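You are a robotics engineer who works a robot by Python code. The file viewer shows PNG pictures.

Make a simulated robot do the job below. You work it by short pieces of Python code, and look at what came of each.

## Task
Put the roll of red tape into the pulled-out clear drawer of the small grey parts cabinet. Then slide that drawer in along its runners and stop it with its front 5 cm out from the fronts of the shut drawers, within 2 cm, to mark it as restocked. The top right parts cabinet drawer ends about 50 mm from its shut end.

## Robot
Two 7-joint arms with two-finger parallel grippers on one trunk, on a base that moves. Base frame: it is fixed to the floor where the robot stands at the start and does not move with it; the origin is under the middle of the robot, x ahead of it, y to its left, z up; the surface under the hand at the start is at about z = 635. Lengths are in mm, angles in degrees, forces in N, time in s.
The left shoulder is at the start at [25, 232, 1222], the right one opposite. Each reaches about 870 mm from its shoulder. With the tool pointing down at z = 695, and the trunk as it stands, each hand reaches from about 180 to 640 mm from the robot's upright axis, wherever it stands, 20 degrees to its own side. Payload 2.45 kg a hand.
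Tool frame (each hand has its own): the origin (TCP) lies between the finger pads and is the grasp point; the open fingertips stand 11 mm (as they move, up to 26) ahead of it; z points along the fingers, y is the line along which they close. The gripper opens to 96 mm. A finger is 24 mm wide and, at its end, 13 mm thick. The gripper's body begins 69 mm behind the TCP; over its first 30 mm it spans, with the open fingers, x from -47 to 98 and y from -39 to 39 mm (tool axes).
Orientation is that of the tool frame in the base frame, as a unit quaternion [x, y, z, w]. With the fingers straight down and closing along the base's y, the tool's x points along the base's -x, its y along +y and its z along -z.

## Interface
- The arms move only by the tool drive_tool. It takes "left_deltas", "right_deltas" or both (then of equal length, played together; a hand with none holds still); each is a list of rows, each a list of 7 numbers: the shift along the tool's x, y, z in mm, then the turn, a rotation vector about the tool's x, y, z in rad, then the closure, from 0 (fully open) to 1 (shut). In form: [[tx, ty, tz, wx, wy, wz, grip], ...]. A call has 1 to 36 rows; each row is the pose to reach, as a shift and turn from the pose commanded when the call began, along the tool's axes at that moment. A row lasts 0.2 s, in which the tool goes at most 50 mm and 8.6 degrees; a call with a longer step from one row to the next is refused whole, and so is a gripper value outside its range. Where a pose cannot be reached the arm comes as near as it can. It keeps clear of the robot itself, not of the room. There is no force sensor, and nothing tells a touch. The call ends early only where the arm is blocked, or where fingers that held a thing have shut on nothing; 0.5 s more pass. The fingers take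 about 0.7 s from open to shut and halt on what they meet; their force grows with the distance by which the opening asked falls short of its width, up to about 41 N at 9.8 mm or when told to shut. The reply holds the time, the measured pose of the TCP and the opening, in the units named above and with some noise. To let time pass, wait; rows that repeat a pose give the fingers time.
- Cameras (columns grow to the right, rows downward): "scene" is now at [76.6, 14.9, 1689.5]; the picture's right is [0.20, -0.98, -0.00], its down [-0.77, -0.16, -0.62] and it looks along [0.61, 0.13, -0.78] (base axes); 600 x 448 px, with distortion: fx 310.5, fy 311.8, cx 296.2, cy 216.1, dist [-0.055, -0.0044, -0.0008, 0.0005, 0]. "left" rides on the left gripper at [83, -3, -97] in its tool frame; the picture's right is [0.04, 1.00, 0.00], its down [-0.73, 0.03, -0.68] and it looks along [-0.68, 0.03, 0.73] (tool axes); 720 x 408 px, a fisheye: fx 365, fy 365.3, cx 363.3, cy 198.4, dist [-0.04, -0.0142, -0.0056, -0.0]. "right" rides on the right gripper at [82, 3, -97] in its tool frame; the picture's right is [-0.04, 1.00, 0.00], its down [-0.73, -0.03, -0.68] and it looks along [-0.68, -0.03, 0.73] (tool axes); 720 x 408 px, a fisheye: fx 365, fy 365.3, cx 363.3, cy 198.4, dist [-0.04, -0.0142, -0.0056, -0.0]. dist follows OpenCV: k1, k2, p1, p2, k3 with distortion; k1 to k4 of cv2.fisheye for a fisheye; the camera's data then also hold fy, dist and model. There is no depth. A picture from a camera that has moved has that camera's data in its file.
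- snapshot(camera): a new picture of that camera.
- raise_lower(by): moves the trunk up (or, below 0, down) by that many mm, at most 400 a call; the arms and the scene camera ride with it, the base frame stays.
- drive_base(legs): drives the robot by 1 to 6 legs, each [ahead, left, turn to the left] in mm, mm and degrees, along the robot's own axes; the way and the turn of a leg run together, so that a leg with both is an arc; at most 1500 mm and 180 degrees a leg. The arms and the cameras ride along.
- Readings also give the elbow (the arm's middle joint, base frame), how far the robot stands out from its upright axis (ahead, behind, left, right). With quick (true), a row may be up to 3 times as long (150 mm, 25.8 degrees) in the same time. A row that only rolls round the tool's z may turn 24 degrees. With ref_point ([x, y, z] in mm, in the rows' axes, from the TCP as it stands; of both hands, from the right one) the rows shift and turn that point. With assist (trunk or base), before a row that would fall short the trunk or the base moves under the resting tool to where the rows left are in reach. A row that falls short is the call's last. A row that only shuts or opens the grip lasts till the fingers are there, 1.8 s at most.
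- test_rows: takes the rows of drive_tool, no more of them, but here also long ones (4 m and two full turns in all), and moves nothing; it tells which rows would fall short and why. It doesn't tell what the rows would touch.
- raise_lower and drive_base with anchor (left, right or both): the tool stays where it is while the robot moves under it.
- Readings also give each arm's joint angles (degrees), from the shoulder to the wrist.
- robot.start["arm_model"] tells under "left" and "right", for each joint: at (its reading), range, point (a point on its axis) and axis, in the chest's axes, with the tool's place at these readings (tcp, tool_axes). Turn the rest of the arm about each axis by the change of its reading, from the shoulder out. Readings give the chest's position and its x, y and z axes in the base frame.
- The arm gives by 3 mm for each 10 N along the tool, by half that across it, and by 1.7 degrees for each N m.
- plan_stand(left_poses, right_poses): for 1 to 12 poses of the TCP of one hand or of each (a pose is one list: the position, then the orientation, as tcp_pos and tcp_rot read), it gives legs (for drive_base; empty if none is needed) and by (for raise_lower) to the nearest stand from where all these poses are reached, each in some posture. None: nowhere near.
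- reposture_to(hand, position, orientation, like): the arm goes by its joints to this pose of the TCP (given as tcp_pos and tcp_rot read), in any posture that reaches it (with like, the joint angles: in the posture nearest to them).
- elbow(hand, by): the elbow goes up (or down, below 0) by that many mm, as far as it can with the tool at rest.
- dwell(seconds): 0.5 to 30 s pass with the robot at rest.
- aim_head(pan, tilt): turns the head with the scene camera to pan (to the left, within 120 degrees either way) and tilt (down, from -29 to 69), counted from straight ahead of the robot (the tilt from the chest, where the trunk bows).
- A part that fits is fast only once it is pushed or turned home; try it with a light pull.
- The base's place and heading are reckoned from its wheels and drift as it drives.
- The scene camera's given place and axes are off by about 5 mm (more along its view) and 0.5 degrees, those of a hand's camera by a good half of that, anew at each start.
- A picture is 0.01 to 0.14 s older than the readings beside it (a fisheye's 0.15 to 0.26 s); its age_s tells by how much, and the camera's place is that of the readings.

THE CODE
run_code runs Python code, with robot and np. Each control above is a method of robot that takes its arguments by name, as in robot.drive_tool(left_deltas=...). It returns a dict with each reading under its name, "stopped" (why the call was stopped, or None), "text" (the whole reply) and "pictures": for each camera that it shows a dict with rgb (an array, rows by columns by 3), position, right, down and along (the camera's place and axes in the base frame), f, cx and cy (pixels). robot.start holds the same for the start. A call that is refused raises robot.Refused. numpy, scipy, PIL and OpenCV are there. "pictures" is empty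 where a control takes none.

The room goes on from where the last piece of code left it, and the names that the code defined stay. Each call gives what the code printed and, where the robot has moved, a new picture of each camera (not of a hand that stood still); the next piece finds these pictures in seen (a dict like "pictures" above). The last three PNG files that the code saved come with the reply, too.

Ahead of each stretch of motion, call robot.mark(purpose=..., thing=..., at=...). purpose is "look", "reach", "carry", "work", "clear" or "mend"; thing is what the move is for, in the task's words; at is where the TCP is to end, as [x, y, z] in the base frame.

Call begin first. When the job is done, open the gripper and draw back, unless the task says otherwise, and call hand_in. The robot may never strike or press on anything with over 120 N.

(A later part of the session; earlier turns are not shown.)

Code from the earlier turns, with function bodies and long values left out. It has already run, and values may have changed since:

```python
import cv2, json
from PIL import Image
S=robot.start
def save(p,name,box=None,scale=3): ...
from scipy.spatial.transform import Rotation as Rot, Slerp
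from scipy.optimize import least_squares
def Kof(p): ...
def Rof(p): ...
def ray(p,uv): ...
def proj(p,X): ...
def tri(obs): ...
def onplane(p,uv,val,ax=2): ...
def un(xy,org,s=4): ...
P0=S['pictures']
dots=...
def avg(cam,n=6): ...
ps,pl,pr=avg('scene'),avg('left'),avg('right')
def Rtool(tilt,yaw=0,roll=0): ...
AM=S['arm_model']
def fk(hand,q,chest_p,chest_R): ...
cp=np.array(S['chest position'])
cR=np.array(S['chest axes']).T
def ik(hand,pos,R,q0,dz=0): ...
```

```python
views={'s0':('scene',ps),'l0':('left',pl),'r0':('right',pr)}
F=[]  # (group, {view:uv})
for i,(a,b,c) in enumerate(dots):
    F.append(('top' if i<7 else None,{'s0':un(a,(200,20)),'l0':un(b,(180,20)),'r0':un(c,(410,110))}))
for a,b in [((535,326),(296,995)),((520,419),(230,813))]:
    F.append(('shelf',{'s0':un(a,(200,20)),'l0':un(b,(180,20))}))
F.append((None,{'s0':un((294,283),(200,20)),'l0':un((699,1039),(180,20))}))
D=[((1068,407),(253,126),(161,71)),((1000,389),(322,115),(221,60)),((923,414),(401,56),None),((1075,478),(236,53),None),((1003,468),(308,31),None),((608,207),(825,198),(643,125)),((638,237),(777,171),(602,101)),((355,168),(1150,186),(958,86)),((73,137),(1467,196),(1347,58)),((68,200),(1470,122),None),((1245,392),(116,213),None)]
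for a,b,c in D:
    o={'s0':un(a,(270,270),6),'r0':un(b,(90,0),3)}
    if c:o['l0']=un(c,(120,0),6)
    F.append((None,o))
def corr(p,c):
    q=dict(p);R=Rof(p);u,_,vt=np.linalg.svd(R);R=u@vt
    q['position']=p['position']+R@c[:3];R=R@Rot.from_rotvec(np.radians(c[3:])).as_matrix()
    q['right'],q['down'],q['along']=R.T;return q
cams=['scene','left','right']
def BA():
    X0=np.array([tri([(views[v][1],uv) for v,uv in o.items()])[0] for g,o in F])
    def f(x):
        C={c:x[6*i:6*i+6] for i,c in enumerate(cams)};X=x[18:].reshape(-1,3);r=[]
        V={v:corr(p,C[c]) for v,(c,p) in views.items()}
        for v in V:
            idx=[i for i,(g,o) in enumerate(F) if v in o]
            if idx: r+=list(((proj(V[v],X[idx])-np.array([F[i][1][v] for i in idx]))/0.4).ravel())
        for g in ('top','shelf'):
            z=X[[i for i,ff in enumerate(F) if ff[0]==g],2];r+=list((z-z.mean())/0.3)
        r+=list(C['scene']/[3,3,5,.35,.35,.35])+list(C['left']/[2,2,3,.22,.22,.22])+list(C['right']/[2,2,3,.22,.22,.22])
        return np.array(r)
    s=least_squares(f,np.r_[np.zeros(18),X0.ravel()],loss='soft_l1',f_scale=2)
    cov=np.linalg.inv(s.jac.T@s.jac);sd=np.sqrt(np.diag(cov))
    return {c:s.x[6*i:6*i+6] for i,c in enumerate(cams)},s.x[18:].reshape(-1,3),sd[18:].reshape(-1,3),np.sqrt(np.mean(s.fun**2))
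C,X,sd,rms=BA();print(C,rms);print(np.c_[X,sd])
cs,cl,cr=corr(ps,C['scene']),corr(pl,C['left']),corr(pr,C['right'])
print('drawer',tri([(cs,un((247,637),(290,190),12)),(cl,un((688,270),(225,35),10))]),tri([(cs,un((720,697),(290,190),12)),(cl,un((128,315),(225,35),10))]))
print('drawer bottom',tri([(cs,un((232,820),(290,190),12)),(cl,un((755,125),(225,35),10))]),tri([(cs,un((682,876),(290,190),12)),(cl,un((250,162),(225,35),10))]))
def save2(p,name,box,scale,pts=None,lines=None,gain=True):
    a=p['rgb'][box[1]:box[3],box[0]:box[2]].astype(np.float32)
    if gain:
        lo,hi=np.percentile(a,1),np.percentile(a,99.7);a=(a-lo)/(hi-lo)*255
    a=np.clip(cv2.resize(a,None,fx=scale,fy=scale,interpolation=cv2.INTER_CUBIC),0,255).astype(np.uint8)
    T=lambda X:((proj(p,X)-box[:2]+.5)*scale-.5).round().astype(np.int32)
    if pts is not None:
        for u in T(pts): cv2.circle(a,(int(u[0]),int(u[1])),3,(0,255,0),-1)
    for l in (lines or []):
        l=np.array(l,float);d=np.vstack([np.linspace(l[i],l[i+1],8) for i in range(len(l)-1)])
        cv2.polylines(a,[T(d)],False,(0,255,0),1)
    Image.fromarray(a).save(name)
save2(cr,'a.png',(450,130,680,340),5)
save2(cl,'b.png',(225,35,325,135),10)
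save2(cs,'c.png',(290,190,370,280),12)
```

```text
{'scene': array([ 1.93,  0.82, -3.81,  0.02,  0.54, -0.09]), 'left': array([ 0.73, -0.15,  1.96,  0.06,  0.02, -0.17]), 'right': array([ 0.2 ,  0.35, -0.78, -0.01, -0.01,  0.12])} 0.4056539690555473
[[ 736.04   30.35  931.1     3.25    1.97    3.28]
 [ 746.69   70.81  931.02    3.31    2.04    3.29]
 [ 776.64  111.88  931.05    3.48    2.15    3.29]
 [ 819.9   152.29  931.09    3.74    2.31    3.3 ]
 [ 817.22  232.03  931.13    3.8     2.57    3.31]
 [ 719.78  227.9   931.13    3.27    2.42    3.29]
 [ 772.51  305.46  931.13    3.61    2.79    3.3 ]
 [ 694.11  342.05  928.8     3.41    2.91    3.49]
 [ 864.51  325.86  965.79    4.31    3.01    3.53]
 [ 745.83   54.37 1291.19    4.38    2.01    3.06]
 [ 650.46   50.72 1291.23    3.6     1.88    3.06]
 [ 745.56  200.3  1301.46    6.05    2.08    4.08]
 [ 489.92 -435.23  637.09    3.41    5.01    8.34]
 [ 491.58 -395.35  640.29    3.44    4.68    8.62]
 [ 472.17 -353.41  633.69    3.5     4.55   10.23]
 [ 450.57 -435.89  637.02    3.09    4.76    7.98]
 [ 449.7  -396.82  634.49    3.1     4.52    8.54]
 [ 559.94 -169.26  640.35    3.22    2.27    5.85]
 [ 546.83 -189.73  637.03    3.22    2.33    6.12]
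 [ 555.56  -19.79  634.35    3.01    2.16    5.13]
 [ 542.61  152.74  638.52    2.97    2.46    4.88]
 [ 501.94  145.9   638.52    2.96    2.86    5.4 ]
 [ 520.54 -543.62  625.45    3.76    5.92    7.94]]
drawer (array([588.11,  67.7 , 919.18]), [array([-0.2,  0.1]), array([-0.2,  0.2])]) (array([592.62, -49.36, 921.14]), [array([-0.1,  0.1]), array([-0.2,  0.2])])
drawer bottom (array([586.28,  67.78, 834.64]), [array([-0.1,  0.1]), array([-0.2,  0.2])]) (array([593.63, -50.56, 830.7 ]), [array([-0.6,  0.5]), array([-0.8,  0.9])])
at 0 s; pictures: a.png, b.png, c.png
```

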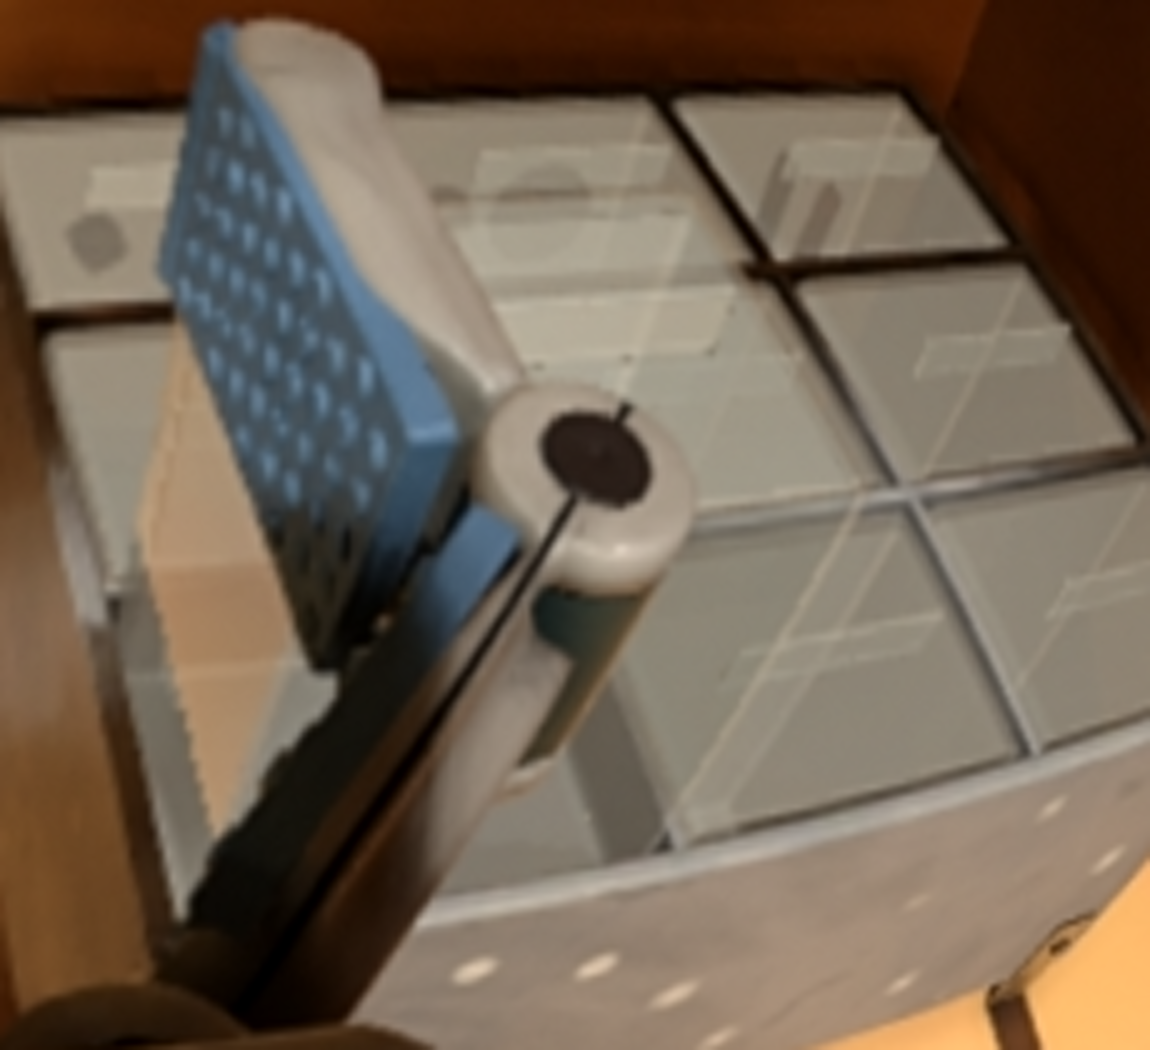

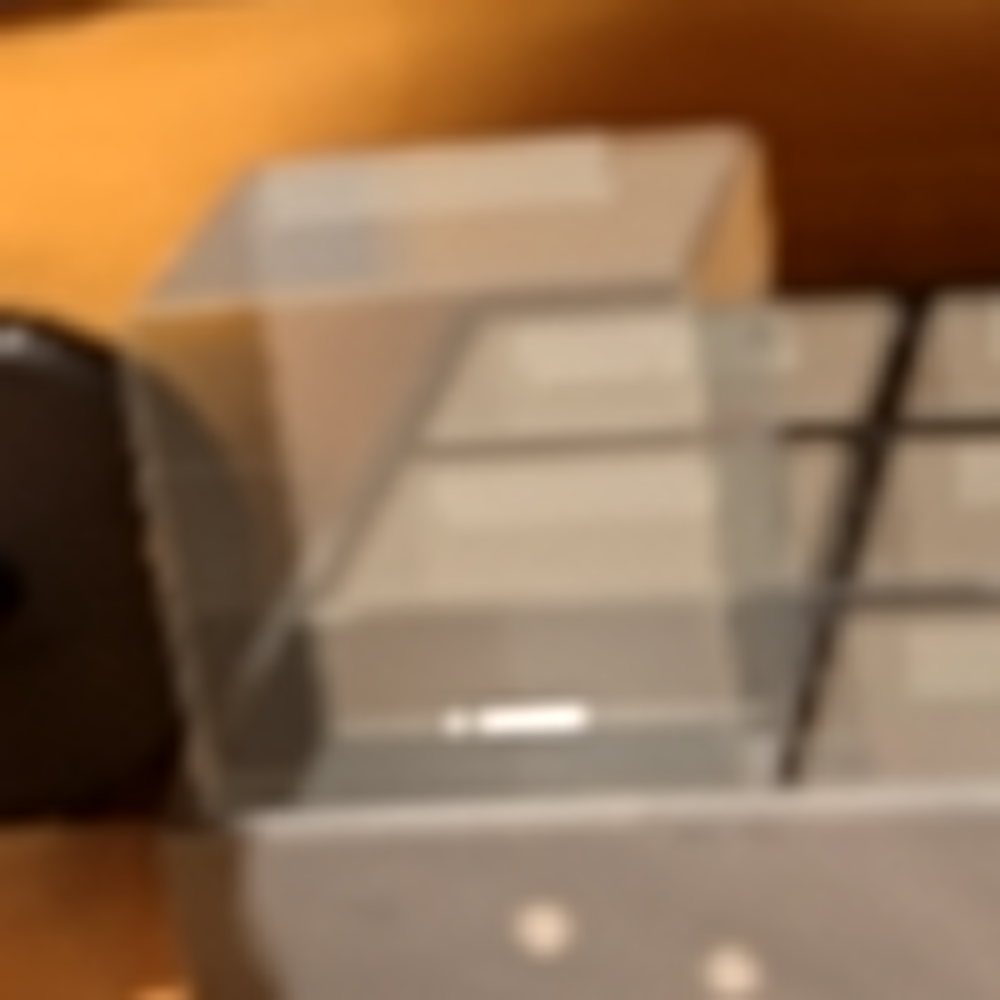

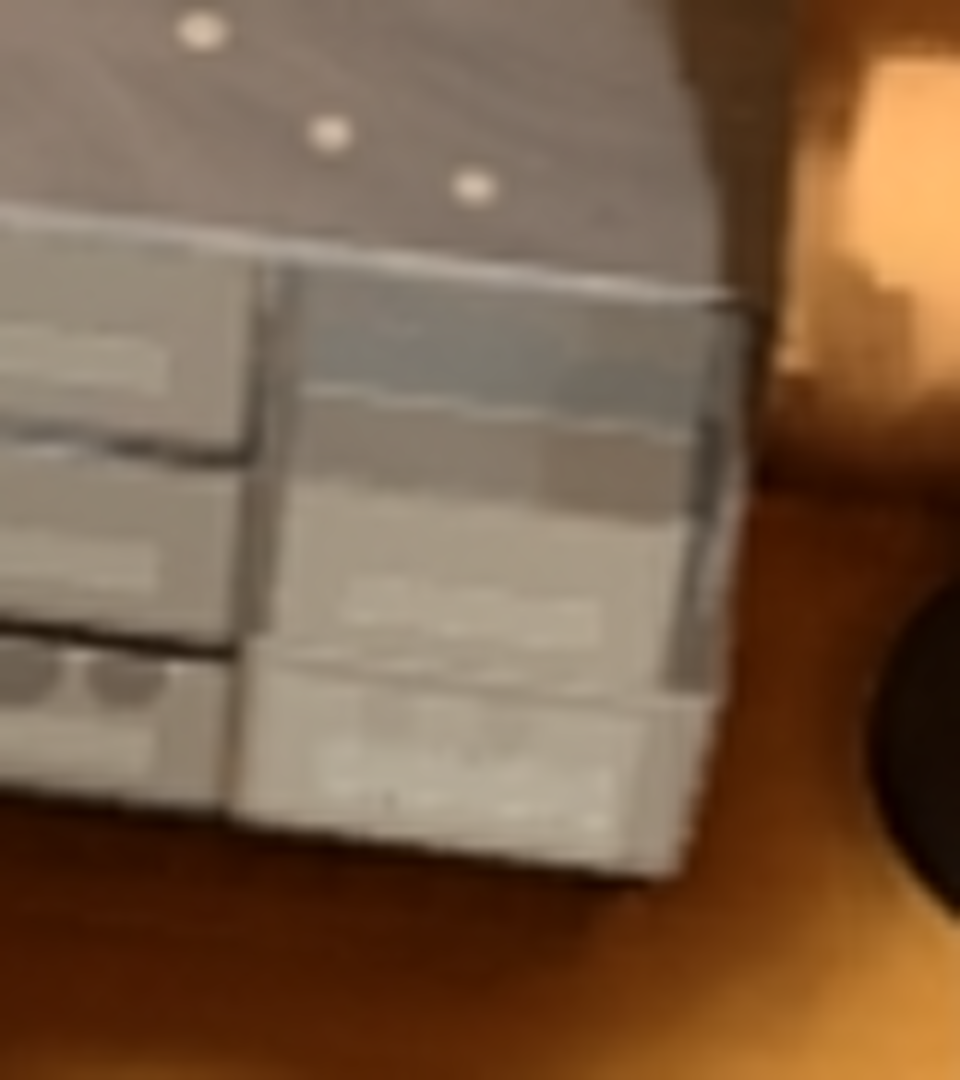

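```python
print('tape top',[onplane(cs,un(uv,(335,90),18),1315) for uv in [(222,325),(742,365),(485,345)]])
print('tape bottom front',onplane(cs,un((480,622),(335,90),18),1291))
print('shelf edge',[onplane(cs,uv,1291) for uv in [(150,113),(200,118),(300,127),(440,140),(553,153)]])
print('shelf back',[onplane(cs,uv,1291) for uv in [(210,68),(300,75),(410,83)]])
print('box',[onplane(cs,uv,1291) for uv in [(447,125),(520,137),(340,87)]])
print('cab edge',[onplane(cs,un(uv,(290,190),12),931) for uv in [(10,207),(400,255),(730,292)]],[onplane(cr,un(uv,(450,130),5),931) for uv in [(440,922),(700,870),(1040,775)]],[onplane(cl,un(uv,(225,35),10),931) for uv in [(260,828),(980,797)]])
cyaw=2.4
def cab(u,v,z,o=(707,13.5)):
    c,s=np.cos(np.radians(cyaw)),np.sin(np.radians(cyaw));return np.array([o[0]+c*u-s*v,o[1]+s*u+c*v,z])
def drawer(out,w=59,z0=833,z1=921):
    return [[cab(0,w,z),cab(-out,w,z),cab(-out,-w,z),cab(0,-w,z),cab(0,w,z)] for z in (z0,z1)]+[[cab(-out,v,z0),cab(-out,v,z1)] for v in (w,-w)]
save2(cr,'a.png',(450,130,680,340),5,lines=drawer(117))
save2(cl,'b.png',(225,35,325,135),10,lines=drawer(117))
for tilt in (12,15,18):
  for yaw,roll in ((0,0),(-10,0),(-20,0),(20,0),(30,0),(45,0)):
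    for (pos,dz) in (([685,-12,1320],170),([670,-8,1350],170),([650,11,865],-60),([650,11,975],-60)):
        q,e,pts=ik('left',np.array(pos),Rtool(tilt,yaw),np.array([110,10,-100,40,-60,80,-150.]),dz)
        print(dz,tilt,yaw,pos,q.round(),round(e,1),np.linalg.norm(pts[5]-pts[1]).round())
```

```text
tape top [array([ 686.11,   19.73, 1315.  ]), array([ 691.41,  -42.58, 1315.  ]), array([ 688.79,  -11.83, 1315.  ])]
tape bottom front [ 667.4   -16.53 1291.  ]
shelf edge [array([ 614.79,  458.97, 1291.  ]), array([ 617.45,  336.8 , 1291.  ]), array([ 628.75,  112.13, 1291.  ]), array([ 648.25, -183.53, 1291.  ]), array([ 661.69, -422.71, 1291.  ])]
shelf back [array([ 843.44,  402.67, 1291.  ]), array([ 852.81,  155.16, 1291.  ]), array([ 876.38, -129.73, 1291.  ])]
box [array([ 707.29, -204.6 , 1291.  ]), array([ 701.66, -362.94, 1291.  ]), array([ 814.07,   45.61, 1291.  ])]
cab edge [array([703.36, 151.79, 931.  ]), array([708.02,  47.13, 931.  ]), array([713.14, -40.  , 931.  ])] [array([707.17,   9.46, 931.  ]), array([704.58,  80.51, 931.  ]), array([698.43, 203.58, 931.  ])] [array([709.81, -31.34, 931.  ]), array([702.15, 125.43, 931.  ])]
170 12 0 [685, -12, 1320] [ 105.  -16. -107.   11.  -72.   86. -153.] 9.4 663.0
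170 12 0 [670, -8, 1350] [ 108.  -16. -109.   11.  -70.   90. -154.] 3.4 663.0
-60 12 0 [650, 11, 865] [  93.   -1. -118.   47.  -78.   63. -133.] 0.0 630.0
-60 12 0 [650, 11, 975] [ 103.    1. -114.   51.  -74.   71. -133.] 0.0 623.0
170 12 -10 [685, -12, 1320] [ 105.  -16. -106.   11.  -71.   86. -164.] 7.9 663.0
170 12 -10 [670, -8, 1350] [ 108.  -16. -108.   11.  -69.   90. -164.] 1.9 663.0
-60 12 -10 [650, 11, 865] [  93.    0. -116.   48.  -78.   62. -143.] 0.0 628.0
-60 12 -10 [650, 11, 975] [ 103.    2. -113.   52.  -74.   71. -143.] 0.0 621.0
170 12 -20 [685, -12, 1320] [ 103.  -13.  -87.   14.  -89.   87. -172.] 7.6 662.0
170 12 -20 [670, -8, 1350] [ 106.  -13.  -89.   14.  -86.   91. -172.] 1.7 662.0
-60 12 -20 [650, 11, 865] [  92.    2. -115.   48.  -78.   61. -154.] 0.0 627.0
-60 12 -20 [650, 11, 975] [ 102.    4. -111.   52.  -74.   70. -154.] 0.0 620.0
170 12 20 [685, -12, 1320] [ 105.  -17. -107.   11.  -76.   88. -133.] 14.8 663.0
170 12 20 [670, -8, 1350] [ 108.  -17. -109.   11.  -73.   91. -133.] 8.8 663.0
-60 12 20 [650, 11, 865] [  93.   -4. -120.   42.  -78.   66. -114.] 0.0 638.0
-60 12 20 [650, 11, 975] [ 103.   -2. -117.   46.  -73.   75. -114.] 0.0 631.0
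170 12 30 [685, -12, 1320] [ 105.  -18. -109.   11.  -76.   88. -123.] 18.6 663.0
170 12 30 [670, -8, 1350] [ 108.  -18. -109.   11.  -74.   92. -123.] 12.6 663.0
-60 12 30 [650, 11, 865] [  92.   -6. -120.   39.  -77.   69. -105.] 0.0 643.0
-60 12 30 [650, 11, 975] [ 103.   -4. -118.   43.  -73.   77. -106.] 0.0 636.0
170 12 45 [685, -12, 1320] [ 105.  -19. -112.   11.  -74.   89. -108.] 25.3 663.0
170 12 45 [670, -8, 1350] [ 108.  -19. -113.   11.  -71.   93. -108.] 19.3 663.0
-60 12 45 [650, 11, 865] [  90.  -10. -121.   30.  -76.   73.  -94.] 0.0 653.0
-60 12 45 [650, 11, 975] [ 102.   -8. -118.   36.  -72.   81.  -94.] 0.0 646.0
170 15 0 [685, -12, 1320] [ 105.  -17. -110.   11.  -71.   85. -153.] 2.4 663.0
170 15 0 [670, -8, 1350] [ 111.  -10. -110.   25.  -70.   85. -146.] 0.0 658.0
-60 15 0 [650, 11, 865] [  94.    1. -119.   52.  -82.   60. -128.] 0.0 621.0
-60 15 0 [650, 11, 975] [ 104.    3. -115.   55.  -77.   68. -129.] 0.0 613.0
170 15 -10 [685, -12, 1320] [ 105.  -16. -109.   11.  -69.   84. -164.] 0.5 663.0
170 15 -10 [670, -8, 1350] [ 111.   -8. -108.   28.  -69.   84. -155.] 0.0 655.0
-60 15 -10 [650, 11, 865] [  94.    2. -117.   53.  -81.   59. -139.] 0.0 618.0
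-60 15 -10 [650, 11, 975] [ 104.    4. -113.   56.  -77.   67. -140.] 0.0 610.0
170 15 -20 [685, -12, 1320] [ 104.  -13. -100.   15.  -77.   84. -172.] 0.2 662.0
170 15 -20 [670, -8, 1350] [ 110.   -6. -107.   29.  -68.   83. -165.] 0.0 654.0
-60 15 -20 [650, 11, 865] [  93.    4. -116.   53.  -81.   58. -150.] 0.0 617.0
-60 15 -20 [650, 11, 975] [ 103.    6. -112.   57.  -76.   67. -151.] 0.0 610.0
170 15 20 [685, -12, 1320] [ 105.  -18. -110.   11.  -75.   86. -132.] 9.2 663.0
170 15 20 [670, -8, 1350] [ 108.  -18. -111.   11.  -72.   90. -133.] 3.2 663.0
-60 15 20 [650, 11, 865] [  94.   -3. -121.   47.  -81.   64. -109.] 0.0 630.0
-60 15 20 [650, 11, 975] [ 104.   -1. -118.   51.  -76.   72. -111.] 0.0 623.0
170 15 30 [685, -12, 1320] [ 105.  -19. -110.   11.  -77.   88. -122.] 14.0 663.0
170 15 30 [670, -8, 1350] [ 108.  -19. -111.   11.  -74.   91. -122.] 8.0 663.0
-60 15 30 [650, 11, 865] [  93.   -6. -122.   42.  -80.   67. -101.] 0.0 637.0
-60 15 30 [650, 11, 975] [ 104.   -4. -119.   47.  -75.   75. -102.] 0.0 630.0
170 15 45 [685, -12, 1320] [ 105.  -19. -115.   11.  -74.   89. -107.] 22.4 663.0
170 15 45 [670, -8, 1350] [ 108.  -19. -114.   11.  -73.   93. -108.] 16.3 663.0
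-60 15 45 [650, 11, 865] [  91.  -10. -122.   34.  -78.   72.  -91.] 0.0 649.0
-60 15 45 [650, 11, 975] [ 103.   -8. -120.   39.  -74.   79.  -91.] 0.0 642.0
170 18 0 [685, -12, 1320] [ 108.  -10. -111.   27.  -72.   80. -145.] 0.0 656.0
170 18 0 [670, -8, 1350] [ 112.   -6. -110.   35.  -71.   81. -141.] 0.0 648.0
-60 18 0 [650, 11, 865] [  95.    2. -119.   56.  -86.   57. -123.] 0.0 612.0
-60 18 0 [650, 11, 975] [ 105.    4. -116.   60.  -80.   66. -126.] 0.0 603.0
170 18 -10 [685, -12, 1320] [ 108.   -7. -109.   30.  -71.   78. -154.] 0.0 653.0
170 18 -10 [670, -8, 1350] [ 112.   -4. -109.   38.  -71.   79. -150.] 0.0 644.0
-60 18 -10 [650, 11, 865] [  94.    4. -118.   57.  -85.   56. -134.] 0.0 609.0
-60 18 -10 [650, 11, 975] [ 104.    6. -114.   61.  -80.   64. -136.] 0.0 600.0
170 18 -20 [685, -12, 1320] [ 108.   -6. -108.   31.  -70.   77. -164.] 0.0 652.0
170 18 -20 [670, -8, 1350] [ 112.   -2. -107.   39.  -70.   78. -161.] 0.0 643.0
-60 18 -20 [650, 11, 865] [  94.    5. -116.   58.  -84.   54. -146.] 0.0 608.0
-60 18 -20 [650, 11, 975] [ 103.    8. -112.   61.  -79.   63. -148.] 0.0 599.0
170 18 20 [685, -12, 1320] [ 105.  -19. -113.   11.  -74.   85. -132.] 3.7 663.0
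170 18 20 [670, -8, 1350] [ 111.  -14. -113.   22.  -72.   87. -126.] 0.0 659.0
-60 18 20 [650, 11, 865] [  95.   -3. -122.   50.  -84.   63. -105.] 0.0 623.0
-60 18 20 [650, 11, 975] [ 105.   -1. -118.   54.  -79.   70. -107.] 0.0 615.0
170 18 30 [685, -12, 1320] [ 105.  -19. -112.   11.  -77.   87. -121.] 9.5 663.0
170 18 30 [670, -8, 1350] [ 108.  -20. -114.   11.  -74.   90. -122.] 3.4 663.0
-60 18 30 [650, 11, 865] [  94.   -6. -123.   46.  -83.   66.  -97.] 0.0 632.0
-60 18 30 [650, 11, 975] [ 105.   -3. -120.   50.  -78.   73.  -99.] 0.0 624.0
170 18 45 [685, -12, 1320] [ 105.  -20. -115.   11.  -77.   89. -106.] 19.6 663.0
170 18 45 [670, -8, 1350] [ 108.  -20. -114.   11.  -75.   93. -107.] 13.4 663.0
-60 18 45 [650, 11, 865] [  92.  -10. -124.   36.  -80.   71.  -87.] 0.0 646.0
-60 18 45 [650, 11, 975] [ 103.   -8. -121.   42.  -76.   79.  -88.] 0.0 638.0
at 0 s; pictures: a.png, b.png
```

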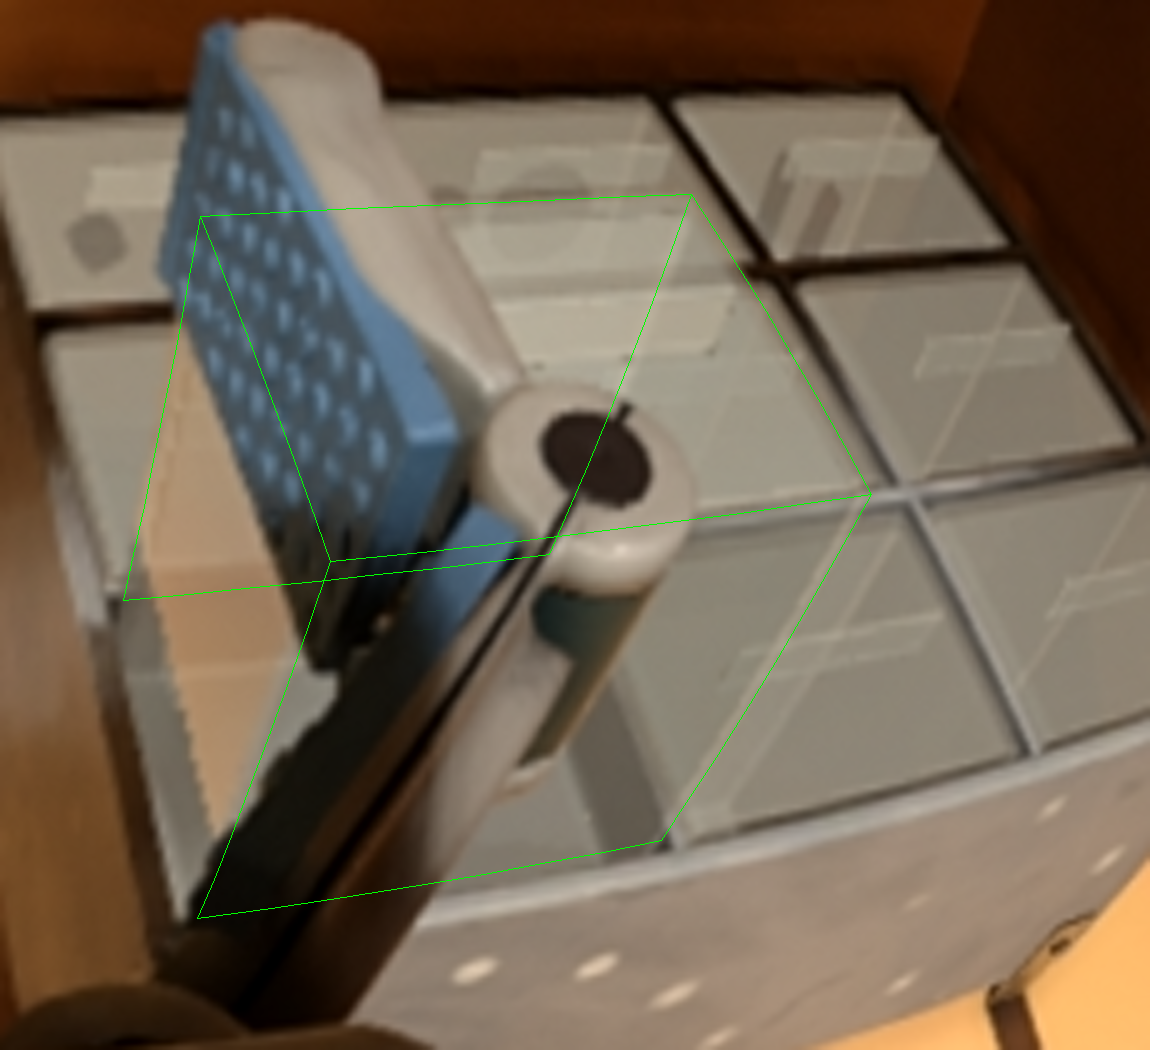

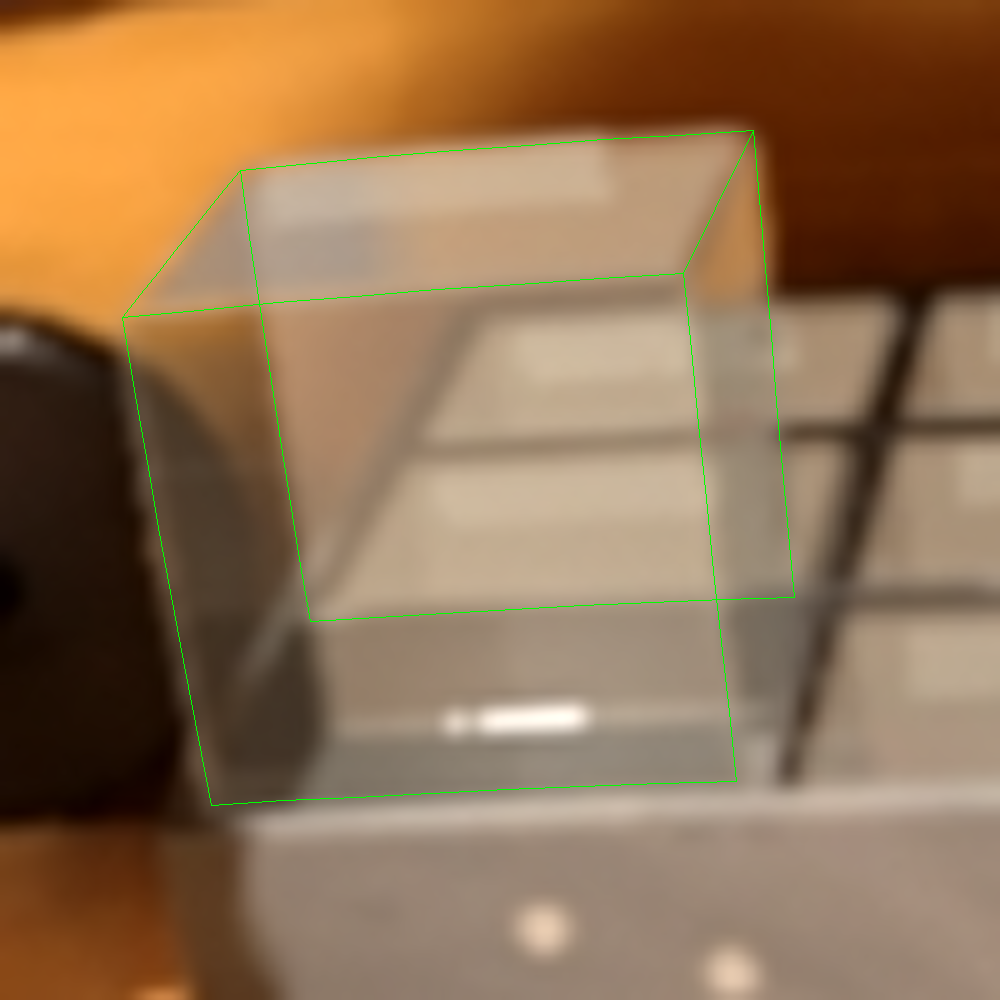

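```python
robot.mark(purpose="reach",thing="roll of red tape",at=[693,-12,1318])
r=robot.raise_lower(by=172,anchor='left')
print(r['text']);last=r
```

```text
time: 3.2
left_tcp_pos: [406.1, 199.5, 1492.9]
left_tcp_rot: [0.0, 1.0, 0.0, 0.0]
left_finger_gap: 96.1
left_joint angles: [165.5, 24.1, -146.8, 95.0, -28.1, 85.8, -147.6]
left_elbow: [124.0, 358.0, 1697.6]
right_tcp_pos: [460.1, -167.1, 1169.2]
right_tcp_rot: [0.0, 1.0, -0.001, 0.0]
right_finger_gap: 95.7
right_joint angles: [77.1, 41.3, -76.0, 106.9, -97.8, 97.8, -116.0]
right_elbow: [290.6, -438.2, 1339.0]
trunk travel left (down, up): [-562.0, 5.0]
robot x, y, heading: [-1.0, -2.8, -0.3]
stands out: [512.0, 277.0, 435.0, 509.0]
chest position: [4.9, -0.1, 1393.3]
chest axes: [[1.0, 0.0, -0.0026], [0.0, 1.0, 0.0002], [0.0026, -0.0002, 1.0]]
head pan, tilt: [11.6, 51.3]
at 3 s; pictures: scene, right
```

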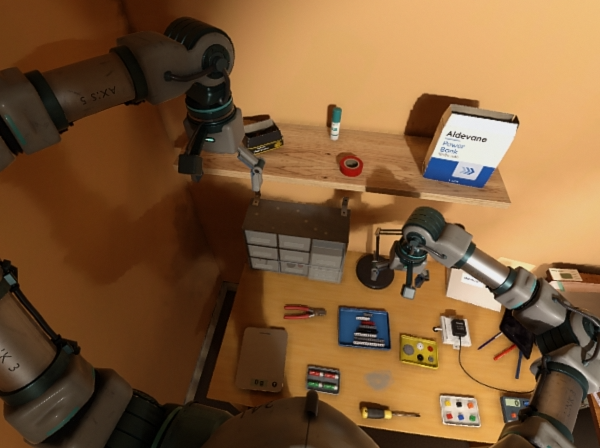

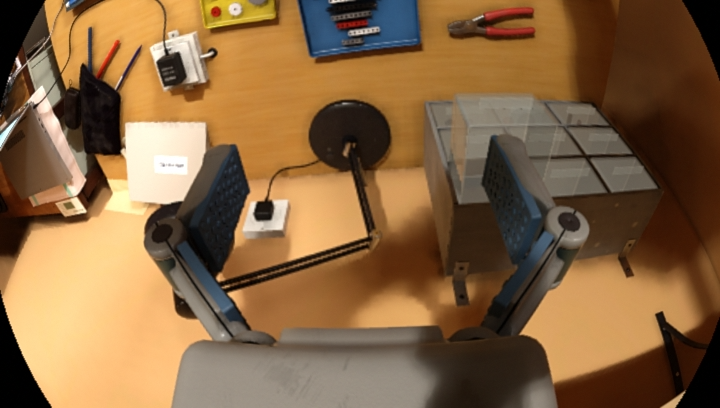

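```python
ps1,pr1=avg('scene',4),avg('right',4)
views['s1']=('scene',ps1);views['r1']=('right',pr1)
from scipy.interpolate import CubicSpline, PchipInterpolator
def pose(hand,r=None):
    r=r or last;return np.array(r[hand+'_tcp_pos'],float),Rot.from_quat(r[hand+'_tcp_rot'])
def row(p0,R0,p,R,g): return [float(x) for x in list(R0.inv().apply(np.array(p,float)-p0))+list((R0.inv()*R).as_rotvec())+[np.clip(g,0,1)]]
def path(hand,wps,g0,step=32,astep=5.5,start=None,nmin=2):
    p0,R0=start or pose(hand)
    P=np.array([p0]+[w[0] for w in wps],float);Rs=Rot.concatenate([R0]+[w[1] for w in wps]);G=[g0]+[w[2] for w in wps]
    d=[max(np.linalg.norm(P[i+1]-P[i])/step,np.degrees((Rs[i].inv()*Rs[i+1]).magnitude())/astep,1e-3) for i in range(len(wps))]
    s=np.r_[0,np.cumsum(d)];n=max(nmin,int(np.ceil(s[-1]*1.25)))
    t=np.arange(1,n+1)/n;t=np.clip((0.5*t+0.5*(3*t*t-2*t**3))*s[-1],0,s[-1])
    sp=PchipInterpolator(s,P);sl=Slerp(s,Rs)
    return [row(p0,R0,sp(u),sl(u),np.interp(u,s,G)) for u in t]
Rg=Rtool(22,-17)
pre=np.array([660,-1,1385.])
rows=path('left',[(pre,Rg,0.0),([693,-12,1318],Rg,0.0)],0)
print(len(rows),robot.test_rows(left_deltas=rows)['text'])
cp=np.array(last['chest position']);cR=np.array(last['chest axes']).T
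for pos in (pre,[693,-12,1318]):
    q,e,pts=ik('left',np.array(pos),Rg,np.array([140,10,-130,40,-40,80,-150.]));print(q,e,np.linalg.norm(pts[5]-pts[1]))
cs1=corr(ps1,C['scene'])
save2(cs1,'a.png',(170,90,380,290),5)
save2(corr(pr1,C['right']),'b.png',(410,80,680,310),4,lines=drawer(117))
```

```text
17 every row is in reach
[ 123.04   -3.   -130.76   46.46  -45.58   67.16 -159.56] 0.0005025039243841969 630.5329216781423
[ 112.58   -8.2  -132.57   34.2   -46.17   65.45 -163.59] 0.0022291631497572753 648.7049545334031
at 3 s; pictures: scene, a.png, b.png
```

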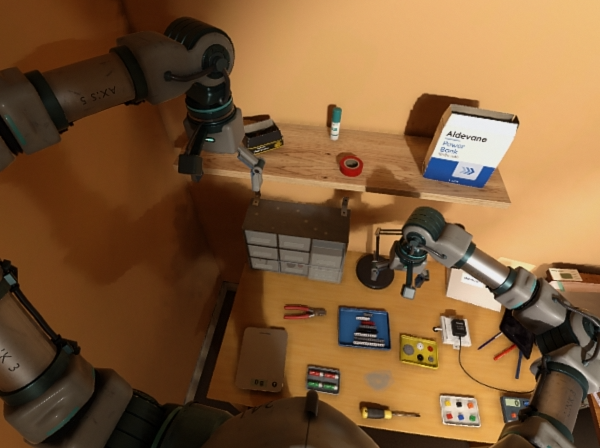

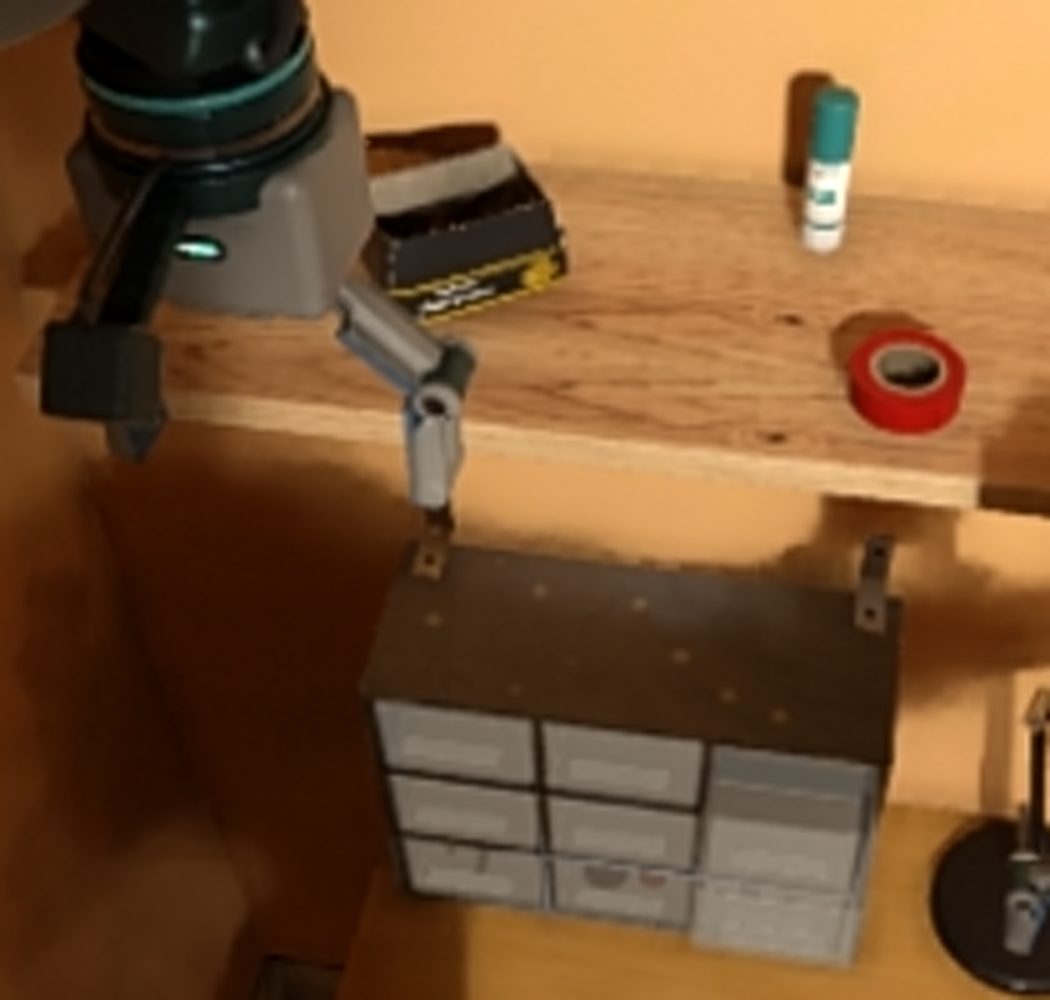

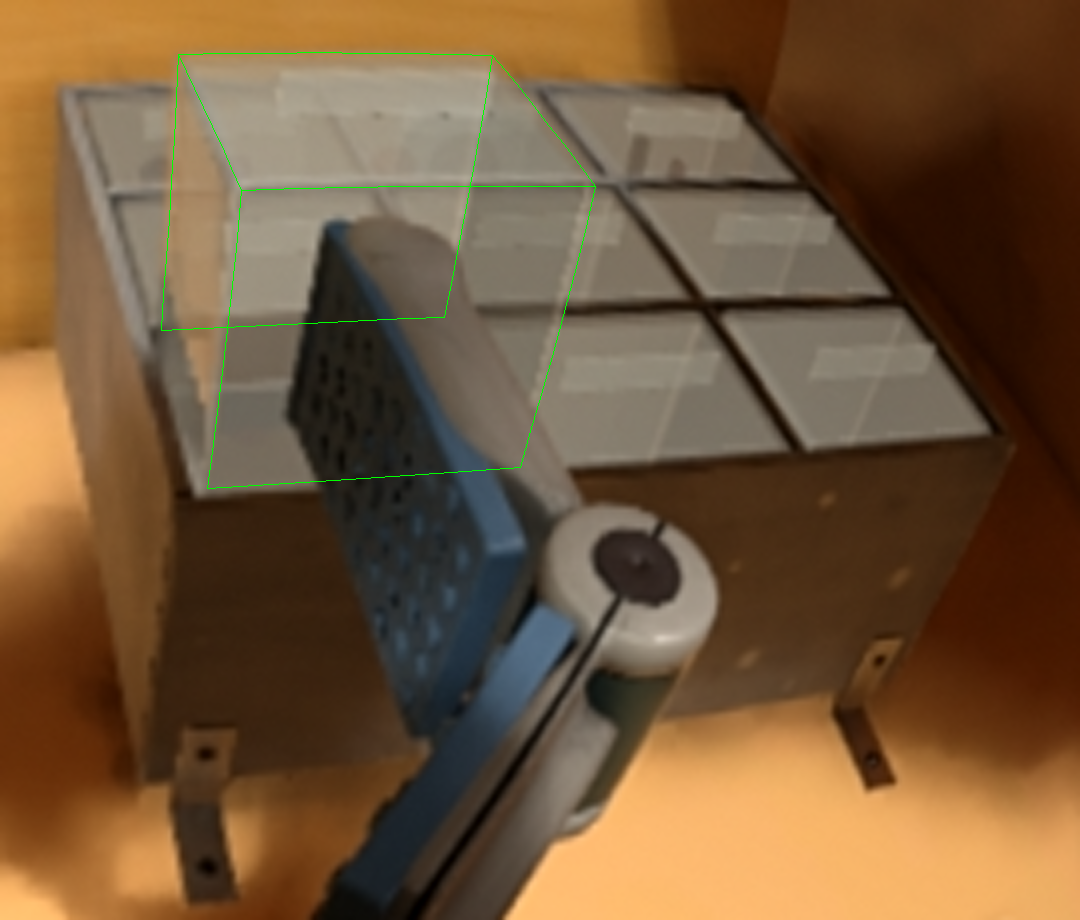

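```python
robot.mark(purpose="reach",thing="roll of red tape",at=[693,-12,1318])
Rg=Rtool(21,-17)
pre=np.array([666,-4,1378.])
rows=path('left',[([600,35,1435],Rtool(17,-14),0.0),(pre,Rg,0.0)],0,step=38)
last=robot.drive_tool(left_deltas=rows);print(last['text'])
pl2=avg('left',4);views['l2']=('left',pl2)
cl2=corr(pl2,C['left'])
def circ(c,r,z,n=36): a=np.linspace(0,2*np.pi,n);return np.c_[c[0]+r*np.cos(a),c[1]+r*np.sin(a),np.full(n,z)]
save2(cl2,'a.png',(0,0,720,408),2,pts=X[[9,10]],lines=[circ((697,-13),31.5,1310)],gain=False)
```

```text
time: 6.7
left_tcp_pos: [667.4, -5.0, 1381.9]
left_tcp_rot: [0.147, 0.972, -0.027, 0.18]
left_finger_gap: 96.1
left_joint angles: [118.4, -1.2, -118.6, 44.1, -58.2, 72.6, -157.4]
left_elbow: [326.9, 199.2, 1546.0]
right_tcp_pos: [461.4, -168.5, 1169.9]
right_tcp_rot: [0.0, 1.0, 0.0, 0.0]
right_finger_gap: 95.7
right_joint angles: [77.1, 41.3, -76.0, 107.3, -97.8, 97.9, -115.7]
right_elbow: [290.6, -438.2, 1339.0]
left joints allow a turn about the tool's z of: [10.0, -340.0]
trunk travel left (down, up): [-562.0, 5.0]
robot x, y, heading: [-1.0, -2.8, -0.3]
stands out: [699.0, 276.0, 296.0, 510.0]
chest position: [5.1, -1.6, 1394.1]
chest axes: [[1.0, 0.0, -0.0038], [0.0, 1.0, 0.0014], [0.0038, -0.0014, 1.0]]
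head pan, tilt: [11.6, 51.3]
at 7 s; pictures: scene, left, a.png
```

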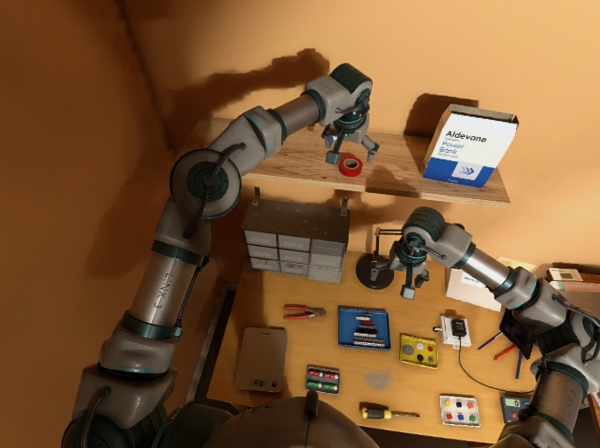

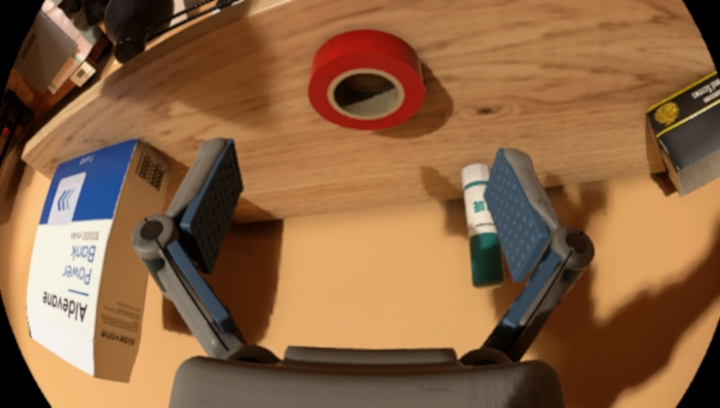

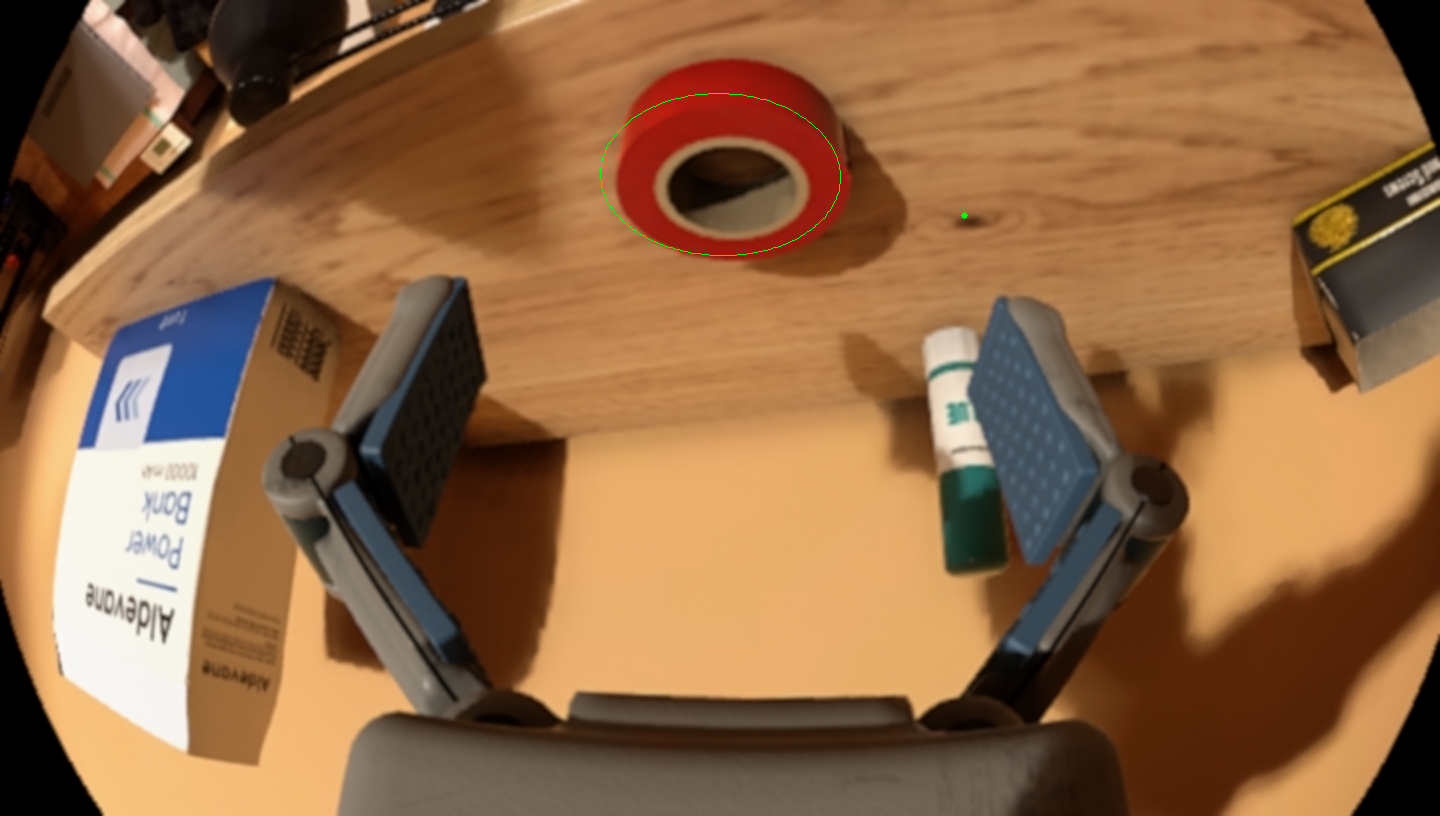

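```python
for i,uv in zip([0,1,2,3,4,5,6,9,10,11],[(779,715),(727,695),(680,656),(640,604),(539,591),(515,689),(432,619),(791,320),(774,437),(539,273)]): F[i][1]['s1']=un(uv,(170,90),5)
for i,uv in zip([4,5,6,8],[(749,659),(827,498),(899,577),(872,760)]): F[i][1]['r1']=un(uv,(410,80),4)
F[9][1]['l2']=un((967,222),(0,0),2);F[11][1]['l2']=un((1333,227),(0,0),2)
F.append((None,{'r1':un((206,753),(410,80)),'s1':un((870,612),(170,90),5),'l0':un((323,592),(180,20)),'s0':un((600,655),(200,20))}))
F.append((None,{'r1':un((207,866),(410,80)),'s1':un((879,551),(170,90),5),'l0':un((326,674),(180,20)),'s0':un((607,600),(200,20))}))
# core ring in the hand camera
im=cv2.resize(pl2['rgb'][20:145,295:440].astype(np.float32),None,fx=4,fy=4,interpolation=cv2.INTER_CUBIC)
m=((im[...,1]<0.42*im[...,0])&(im[...,0]>70)).astype(np.uint8)
cn,h=cv2.findContours(m,cv2.RETR_CCOMP,cv2.CHAIN_APPROX_NONE);cn=sorted(cn,key=cv2.contourArea)[::-1]
outer=un(cn[0][::8,0],(295,20));inner=un(cn[1][::8,0],(295,20))
def fitc(p,uvs,z):
    Q=np.array([onplane(p,u,z)[:2] for u in uvs]);s=least_squares(lambda x:np.linalg.norm(Q-x[:2],axis=1)-x[2],np.r_[Q.mean(0),20],loss='soft_l1',f_scale=.3);return s.x,np.std(s.fun)
c0,_=fitc(cl2,inner,1310)
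F.append((None,{'l2':proj(cl2,[c0[0],c0[1],1310])[0],'s0':un((485,345),(335,90),18),'s1':un((907,367),(170,90),5)}))
C,X,sd,rms=BA();print(C,rms);print(np.c_[X,sd][[0,1,9,10,11,17,-1]])
cl2=corr(pl2,C['left']);zs=X[9,2];zt=X[-1,2]
for z in (zt-3,zt,zt+3):
    print(z,fitc(cl2,inner,z),fitc(cl2,outer[outer[:,1]>95],z))
for z in (zs-3,zs,zs+3): print('bottom',z,fitc(cl2,outer[outer[:,1]<58],z), onplane(cl2,outer[np.argmin(outer[:,1])],z))
# finger geometry in the tool frame
p0,R0=pose('left')
def toolcam(p,p0,R0):
    q=dict(p);q['position']=R0.inv().apply(p['position']-p0)
    for k in('right','down','along'):q[k]=R0.inv().apply(p[k])
    return q
tc=toolcam(cl2,p0,R0)
print('pads',[onplane(tc,un(u,(0,0),2),y,1) for u,y in [((466,280),-48),((486,378),-48),((378,452),-48),((418,546),-48),((1000,298),48),((969,390),48),((1080,470),48),((1030,562),48)]])
print('knuckles',[onplane(tc,un(u,(0,0),2),10,0) for u in [(302,460),(1152,486),(262,478),(1189,500)]])
print('body',[onplane(tc,un(u,(0,0),2),-69,2) for u in [(385,716),(740,738),(1085,720)]])
save2(cl2,'a.png',(290,10,510,150),5,pts=X[[9,-1]],lines=[circ(X[-1],30,zt),circ(X[-1],30,zs)],gain=False)
```

```text
{'scene': array([ 1.67,  1.83, -4.81,  0.14,  0.54, -0.18]), 'left': array([-0.42, -1.38, -0.79, -0.07,  0.12, -0.28]), 'right': array([ 0.19,  2.32, -3.38, -0.05,  0.15,  0.04])} 0.4501825910507934
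[[ 733.81   30.79  935.46    2.62    1.75    2.08]
 [ 744.33   71.15  935.39    2.67    1.8     2.08]
 [ 743.07   54.67 1294.4     2.82    1.57    2.09]
 [ 647.44   51.02 1294.46    2.53    1.55    2.1 ]
 [ 741.56  200.06 1305.25    2.16    1.82    2.08]
 [ 558.97 -168.25  646.19    2.94    1.79    4.4 ]
 [ 698.85  -11.38 1309.73    3.21    1.62    3.  ]]
1306.7271515214684 (array([701.98, -12.21,  21.39]), np.float64(0.11208076362660213)) (array([701.75, -11.29,  32.11]), np.float64(0.3126640146068682))
1309.7271515214684 (array([698.79, -11.35,  20.91]), np.float64(0.10958737839909831)) (array([698.57, -10.44,  31.39]), np.float64(0.30565567308458835))
1312.7271515214684 (array([695.61, -10.48,  20.44]), np.float64(0.10709402523582581)) (array([695.38,  -9.6 ,  30.68]), np.float64(0.29865037012162465))
bottom 1291.399800746093 (array([696.98, -11.21,  29.72]), np.float64(0.11354228220069267)) [ 667.53   -6.71 1291.4 ]
bottom 1294.399800746093 (array([694.22, -10.45,  29.13]), np.float64(0.11124603031969045)) [ 665.35   -6.04 1294.4 ]
bottom 1297.399800746093 (array([691.45,  -9.69,  28.54]), np.float64(0.10895135877427321)) [ 663.18   -5.37 1297.4 ]
pads [array([  9.61, -48.  ,  14.13]), array([-15.05, -48.  ,  13.9 ]), array([ 12.42, -48.  , -32.85]), array([ -9.91, -48.  , -33.13]), array([18.82, 48.  ,  1.41]), array([-2.78, 48.  ,  1.64]), array([ 19.75,  48.  , -38.68]), array([ -0.57,  48.  , -39.32])]
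knuckles [array([ 10.  , -62.4 , -33.44]), array([ 10.  ,  68.44, -33.5 ]), array([ 10.  , -68.45, -37.72]), array([ 10.  ,  75.13, -36.67])]
body [array([  5.27, -38.92, -69.  ]), array([  9.68,   3.03, -69.  ]), array([  6.74,  45.95, -69.  ])]
at 7 s; pictures: a.png
```

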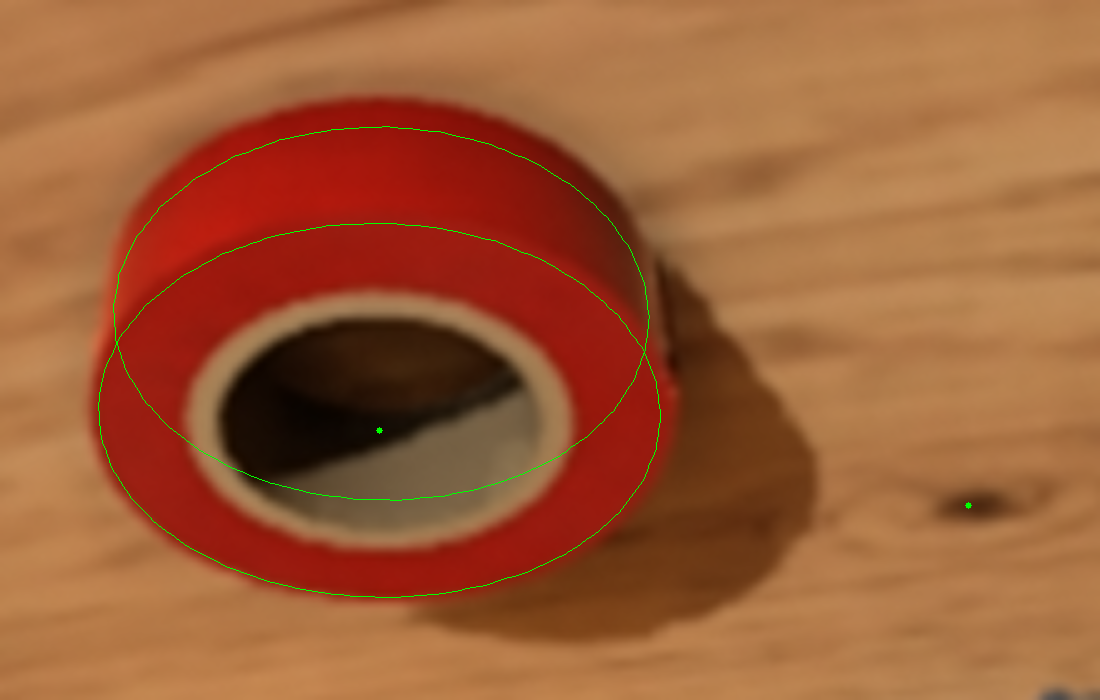

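```python
sn=robot.snapshot(camera='left');print(sn['text'])
tl=toolcam(pl,*pose('left',S));tr=toolcam(pr,*pose('right',S))
print(tl['position'],toolcam(pl2,*pose('left'))['position'],tl['along'],toolcam(pl2,*pose('left'))['along'])
a=np.hstack([pl2['rgb'][125:305,120:260],pl2['rgb'][125:305,470:610]]);save2({'rgb':a},'a.png',(0,0,280,180),5)
a=np.hstack([pr1['rgb'][120:300,130:270],pr1['rgb'][120:300,460:600]]);save2({'rgb':a},'b.png',(0,0,280,180),5)
```

```text
taken
[ 81.91  -2.6  -96.76] [ 82.82  -1.22 -96.66] [-0.68  0.02  0.73] [-0.68  0.03  0.73]
at 7 s; pictures: a.png, b.png
```

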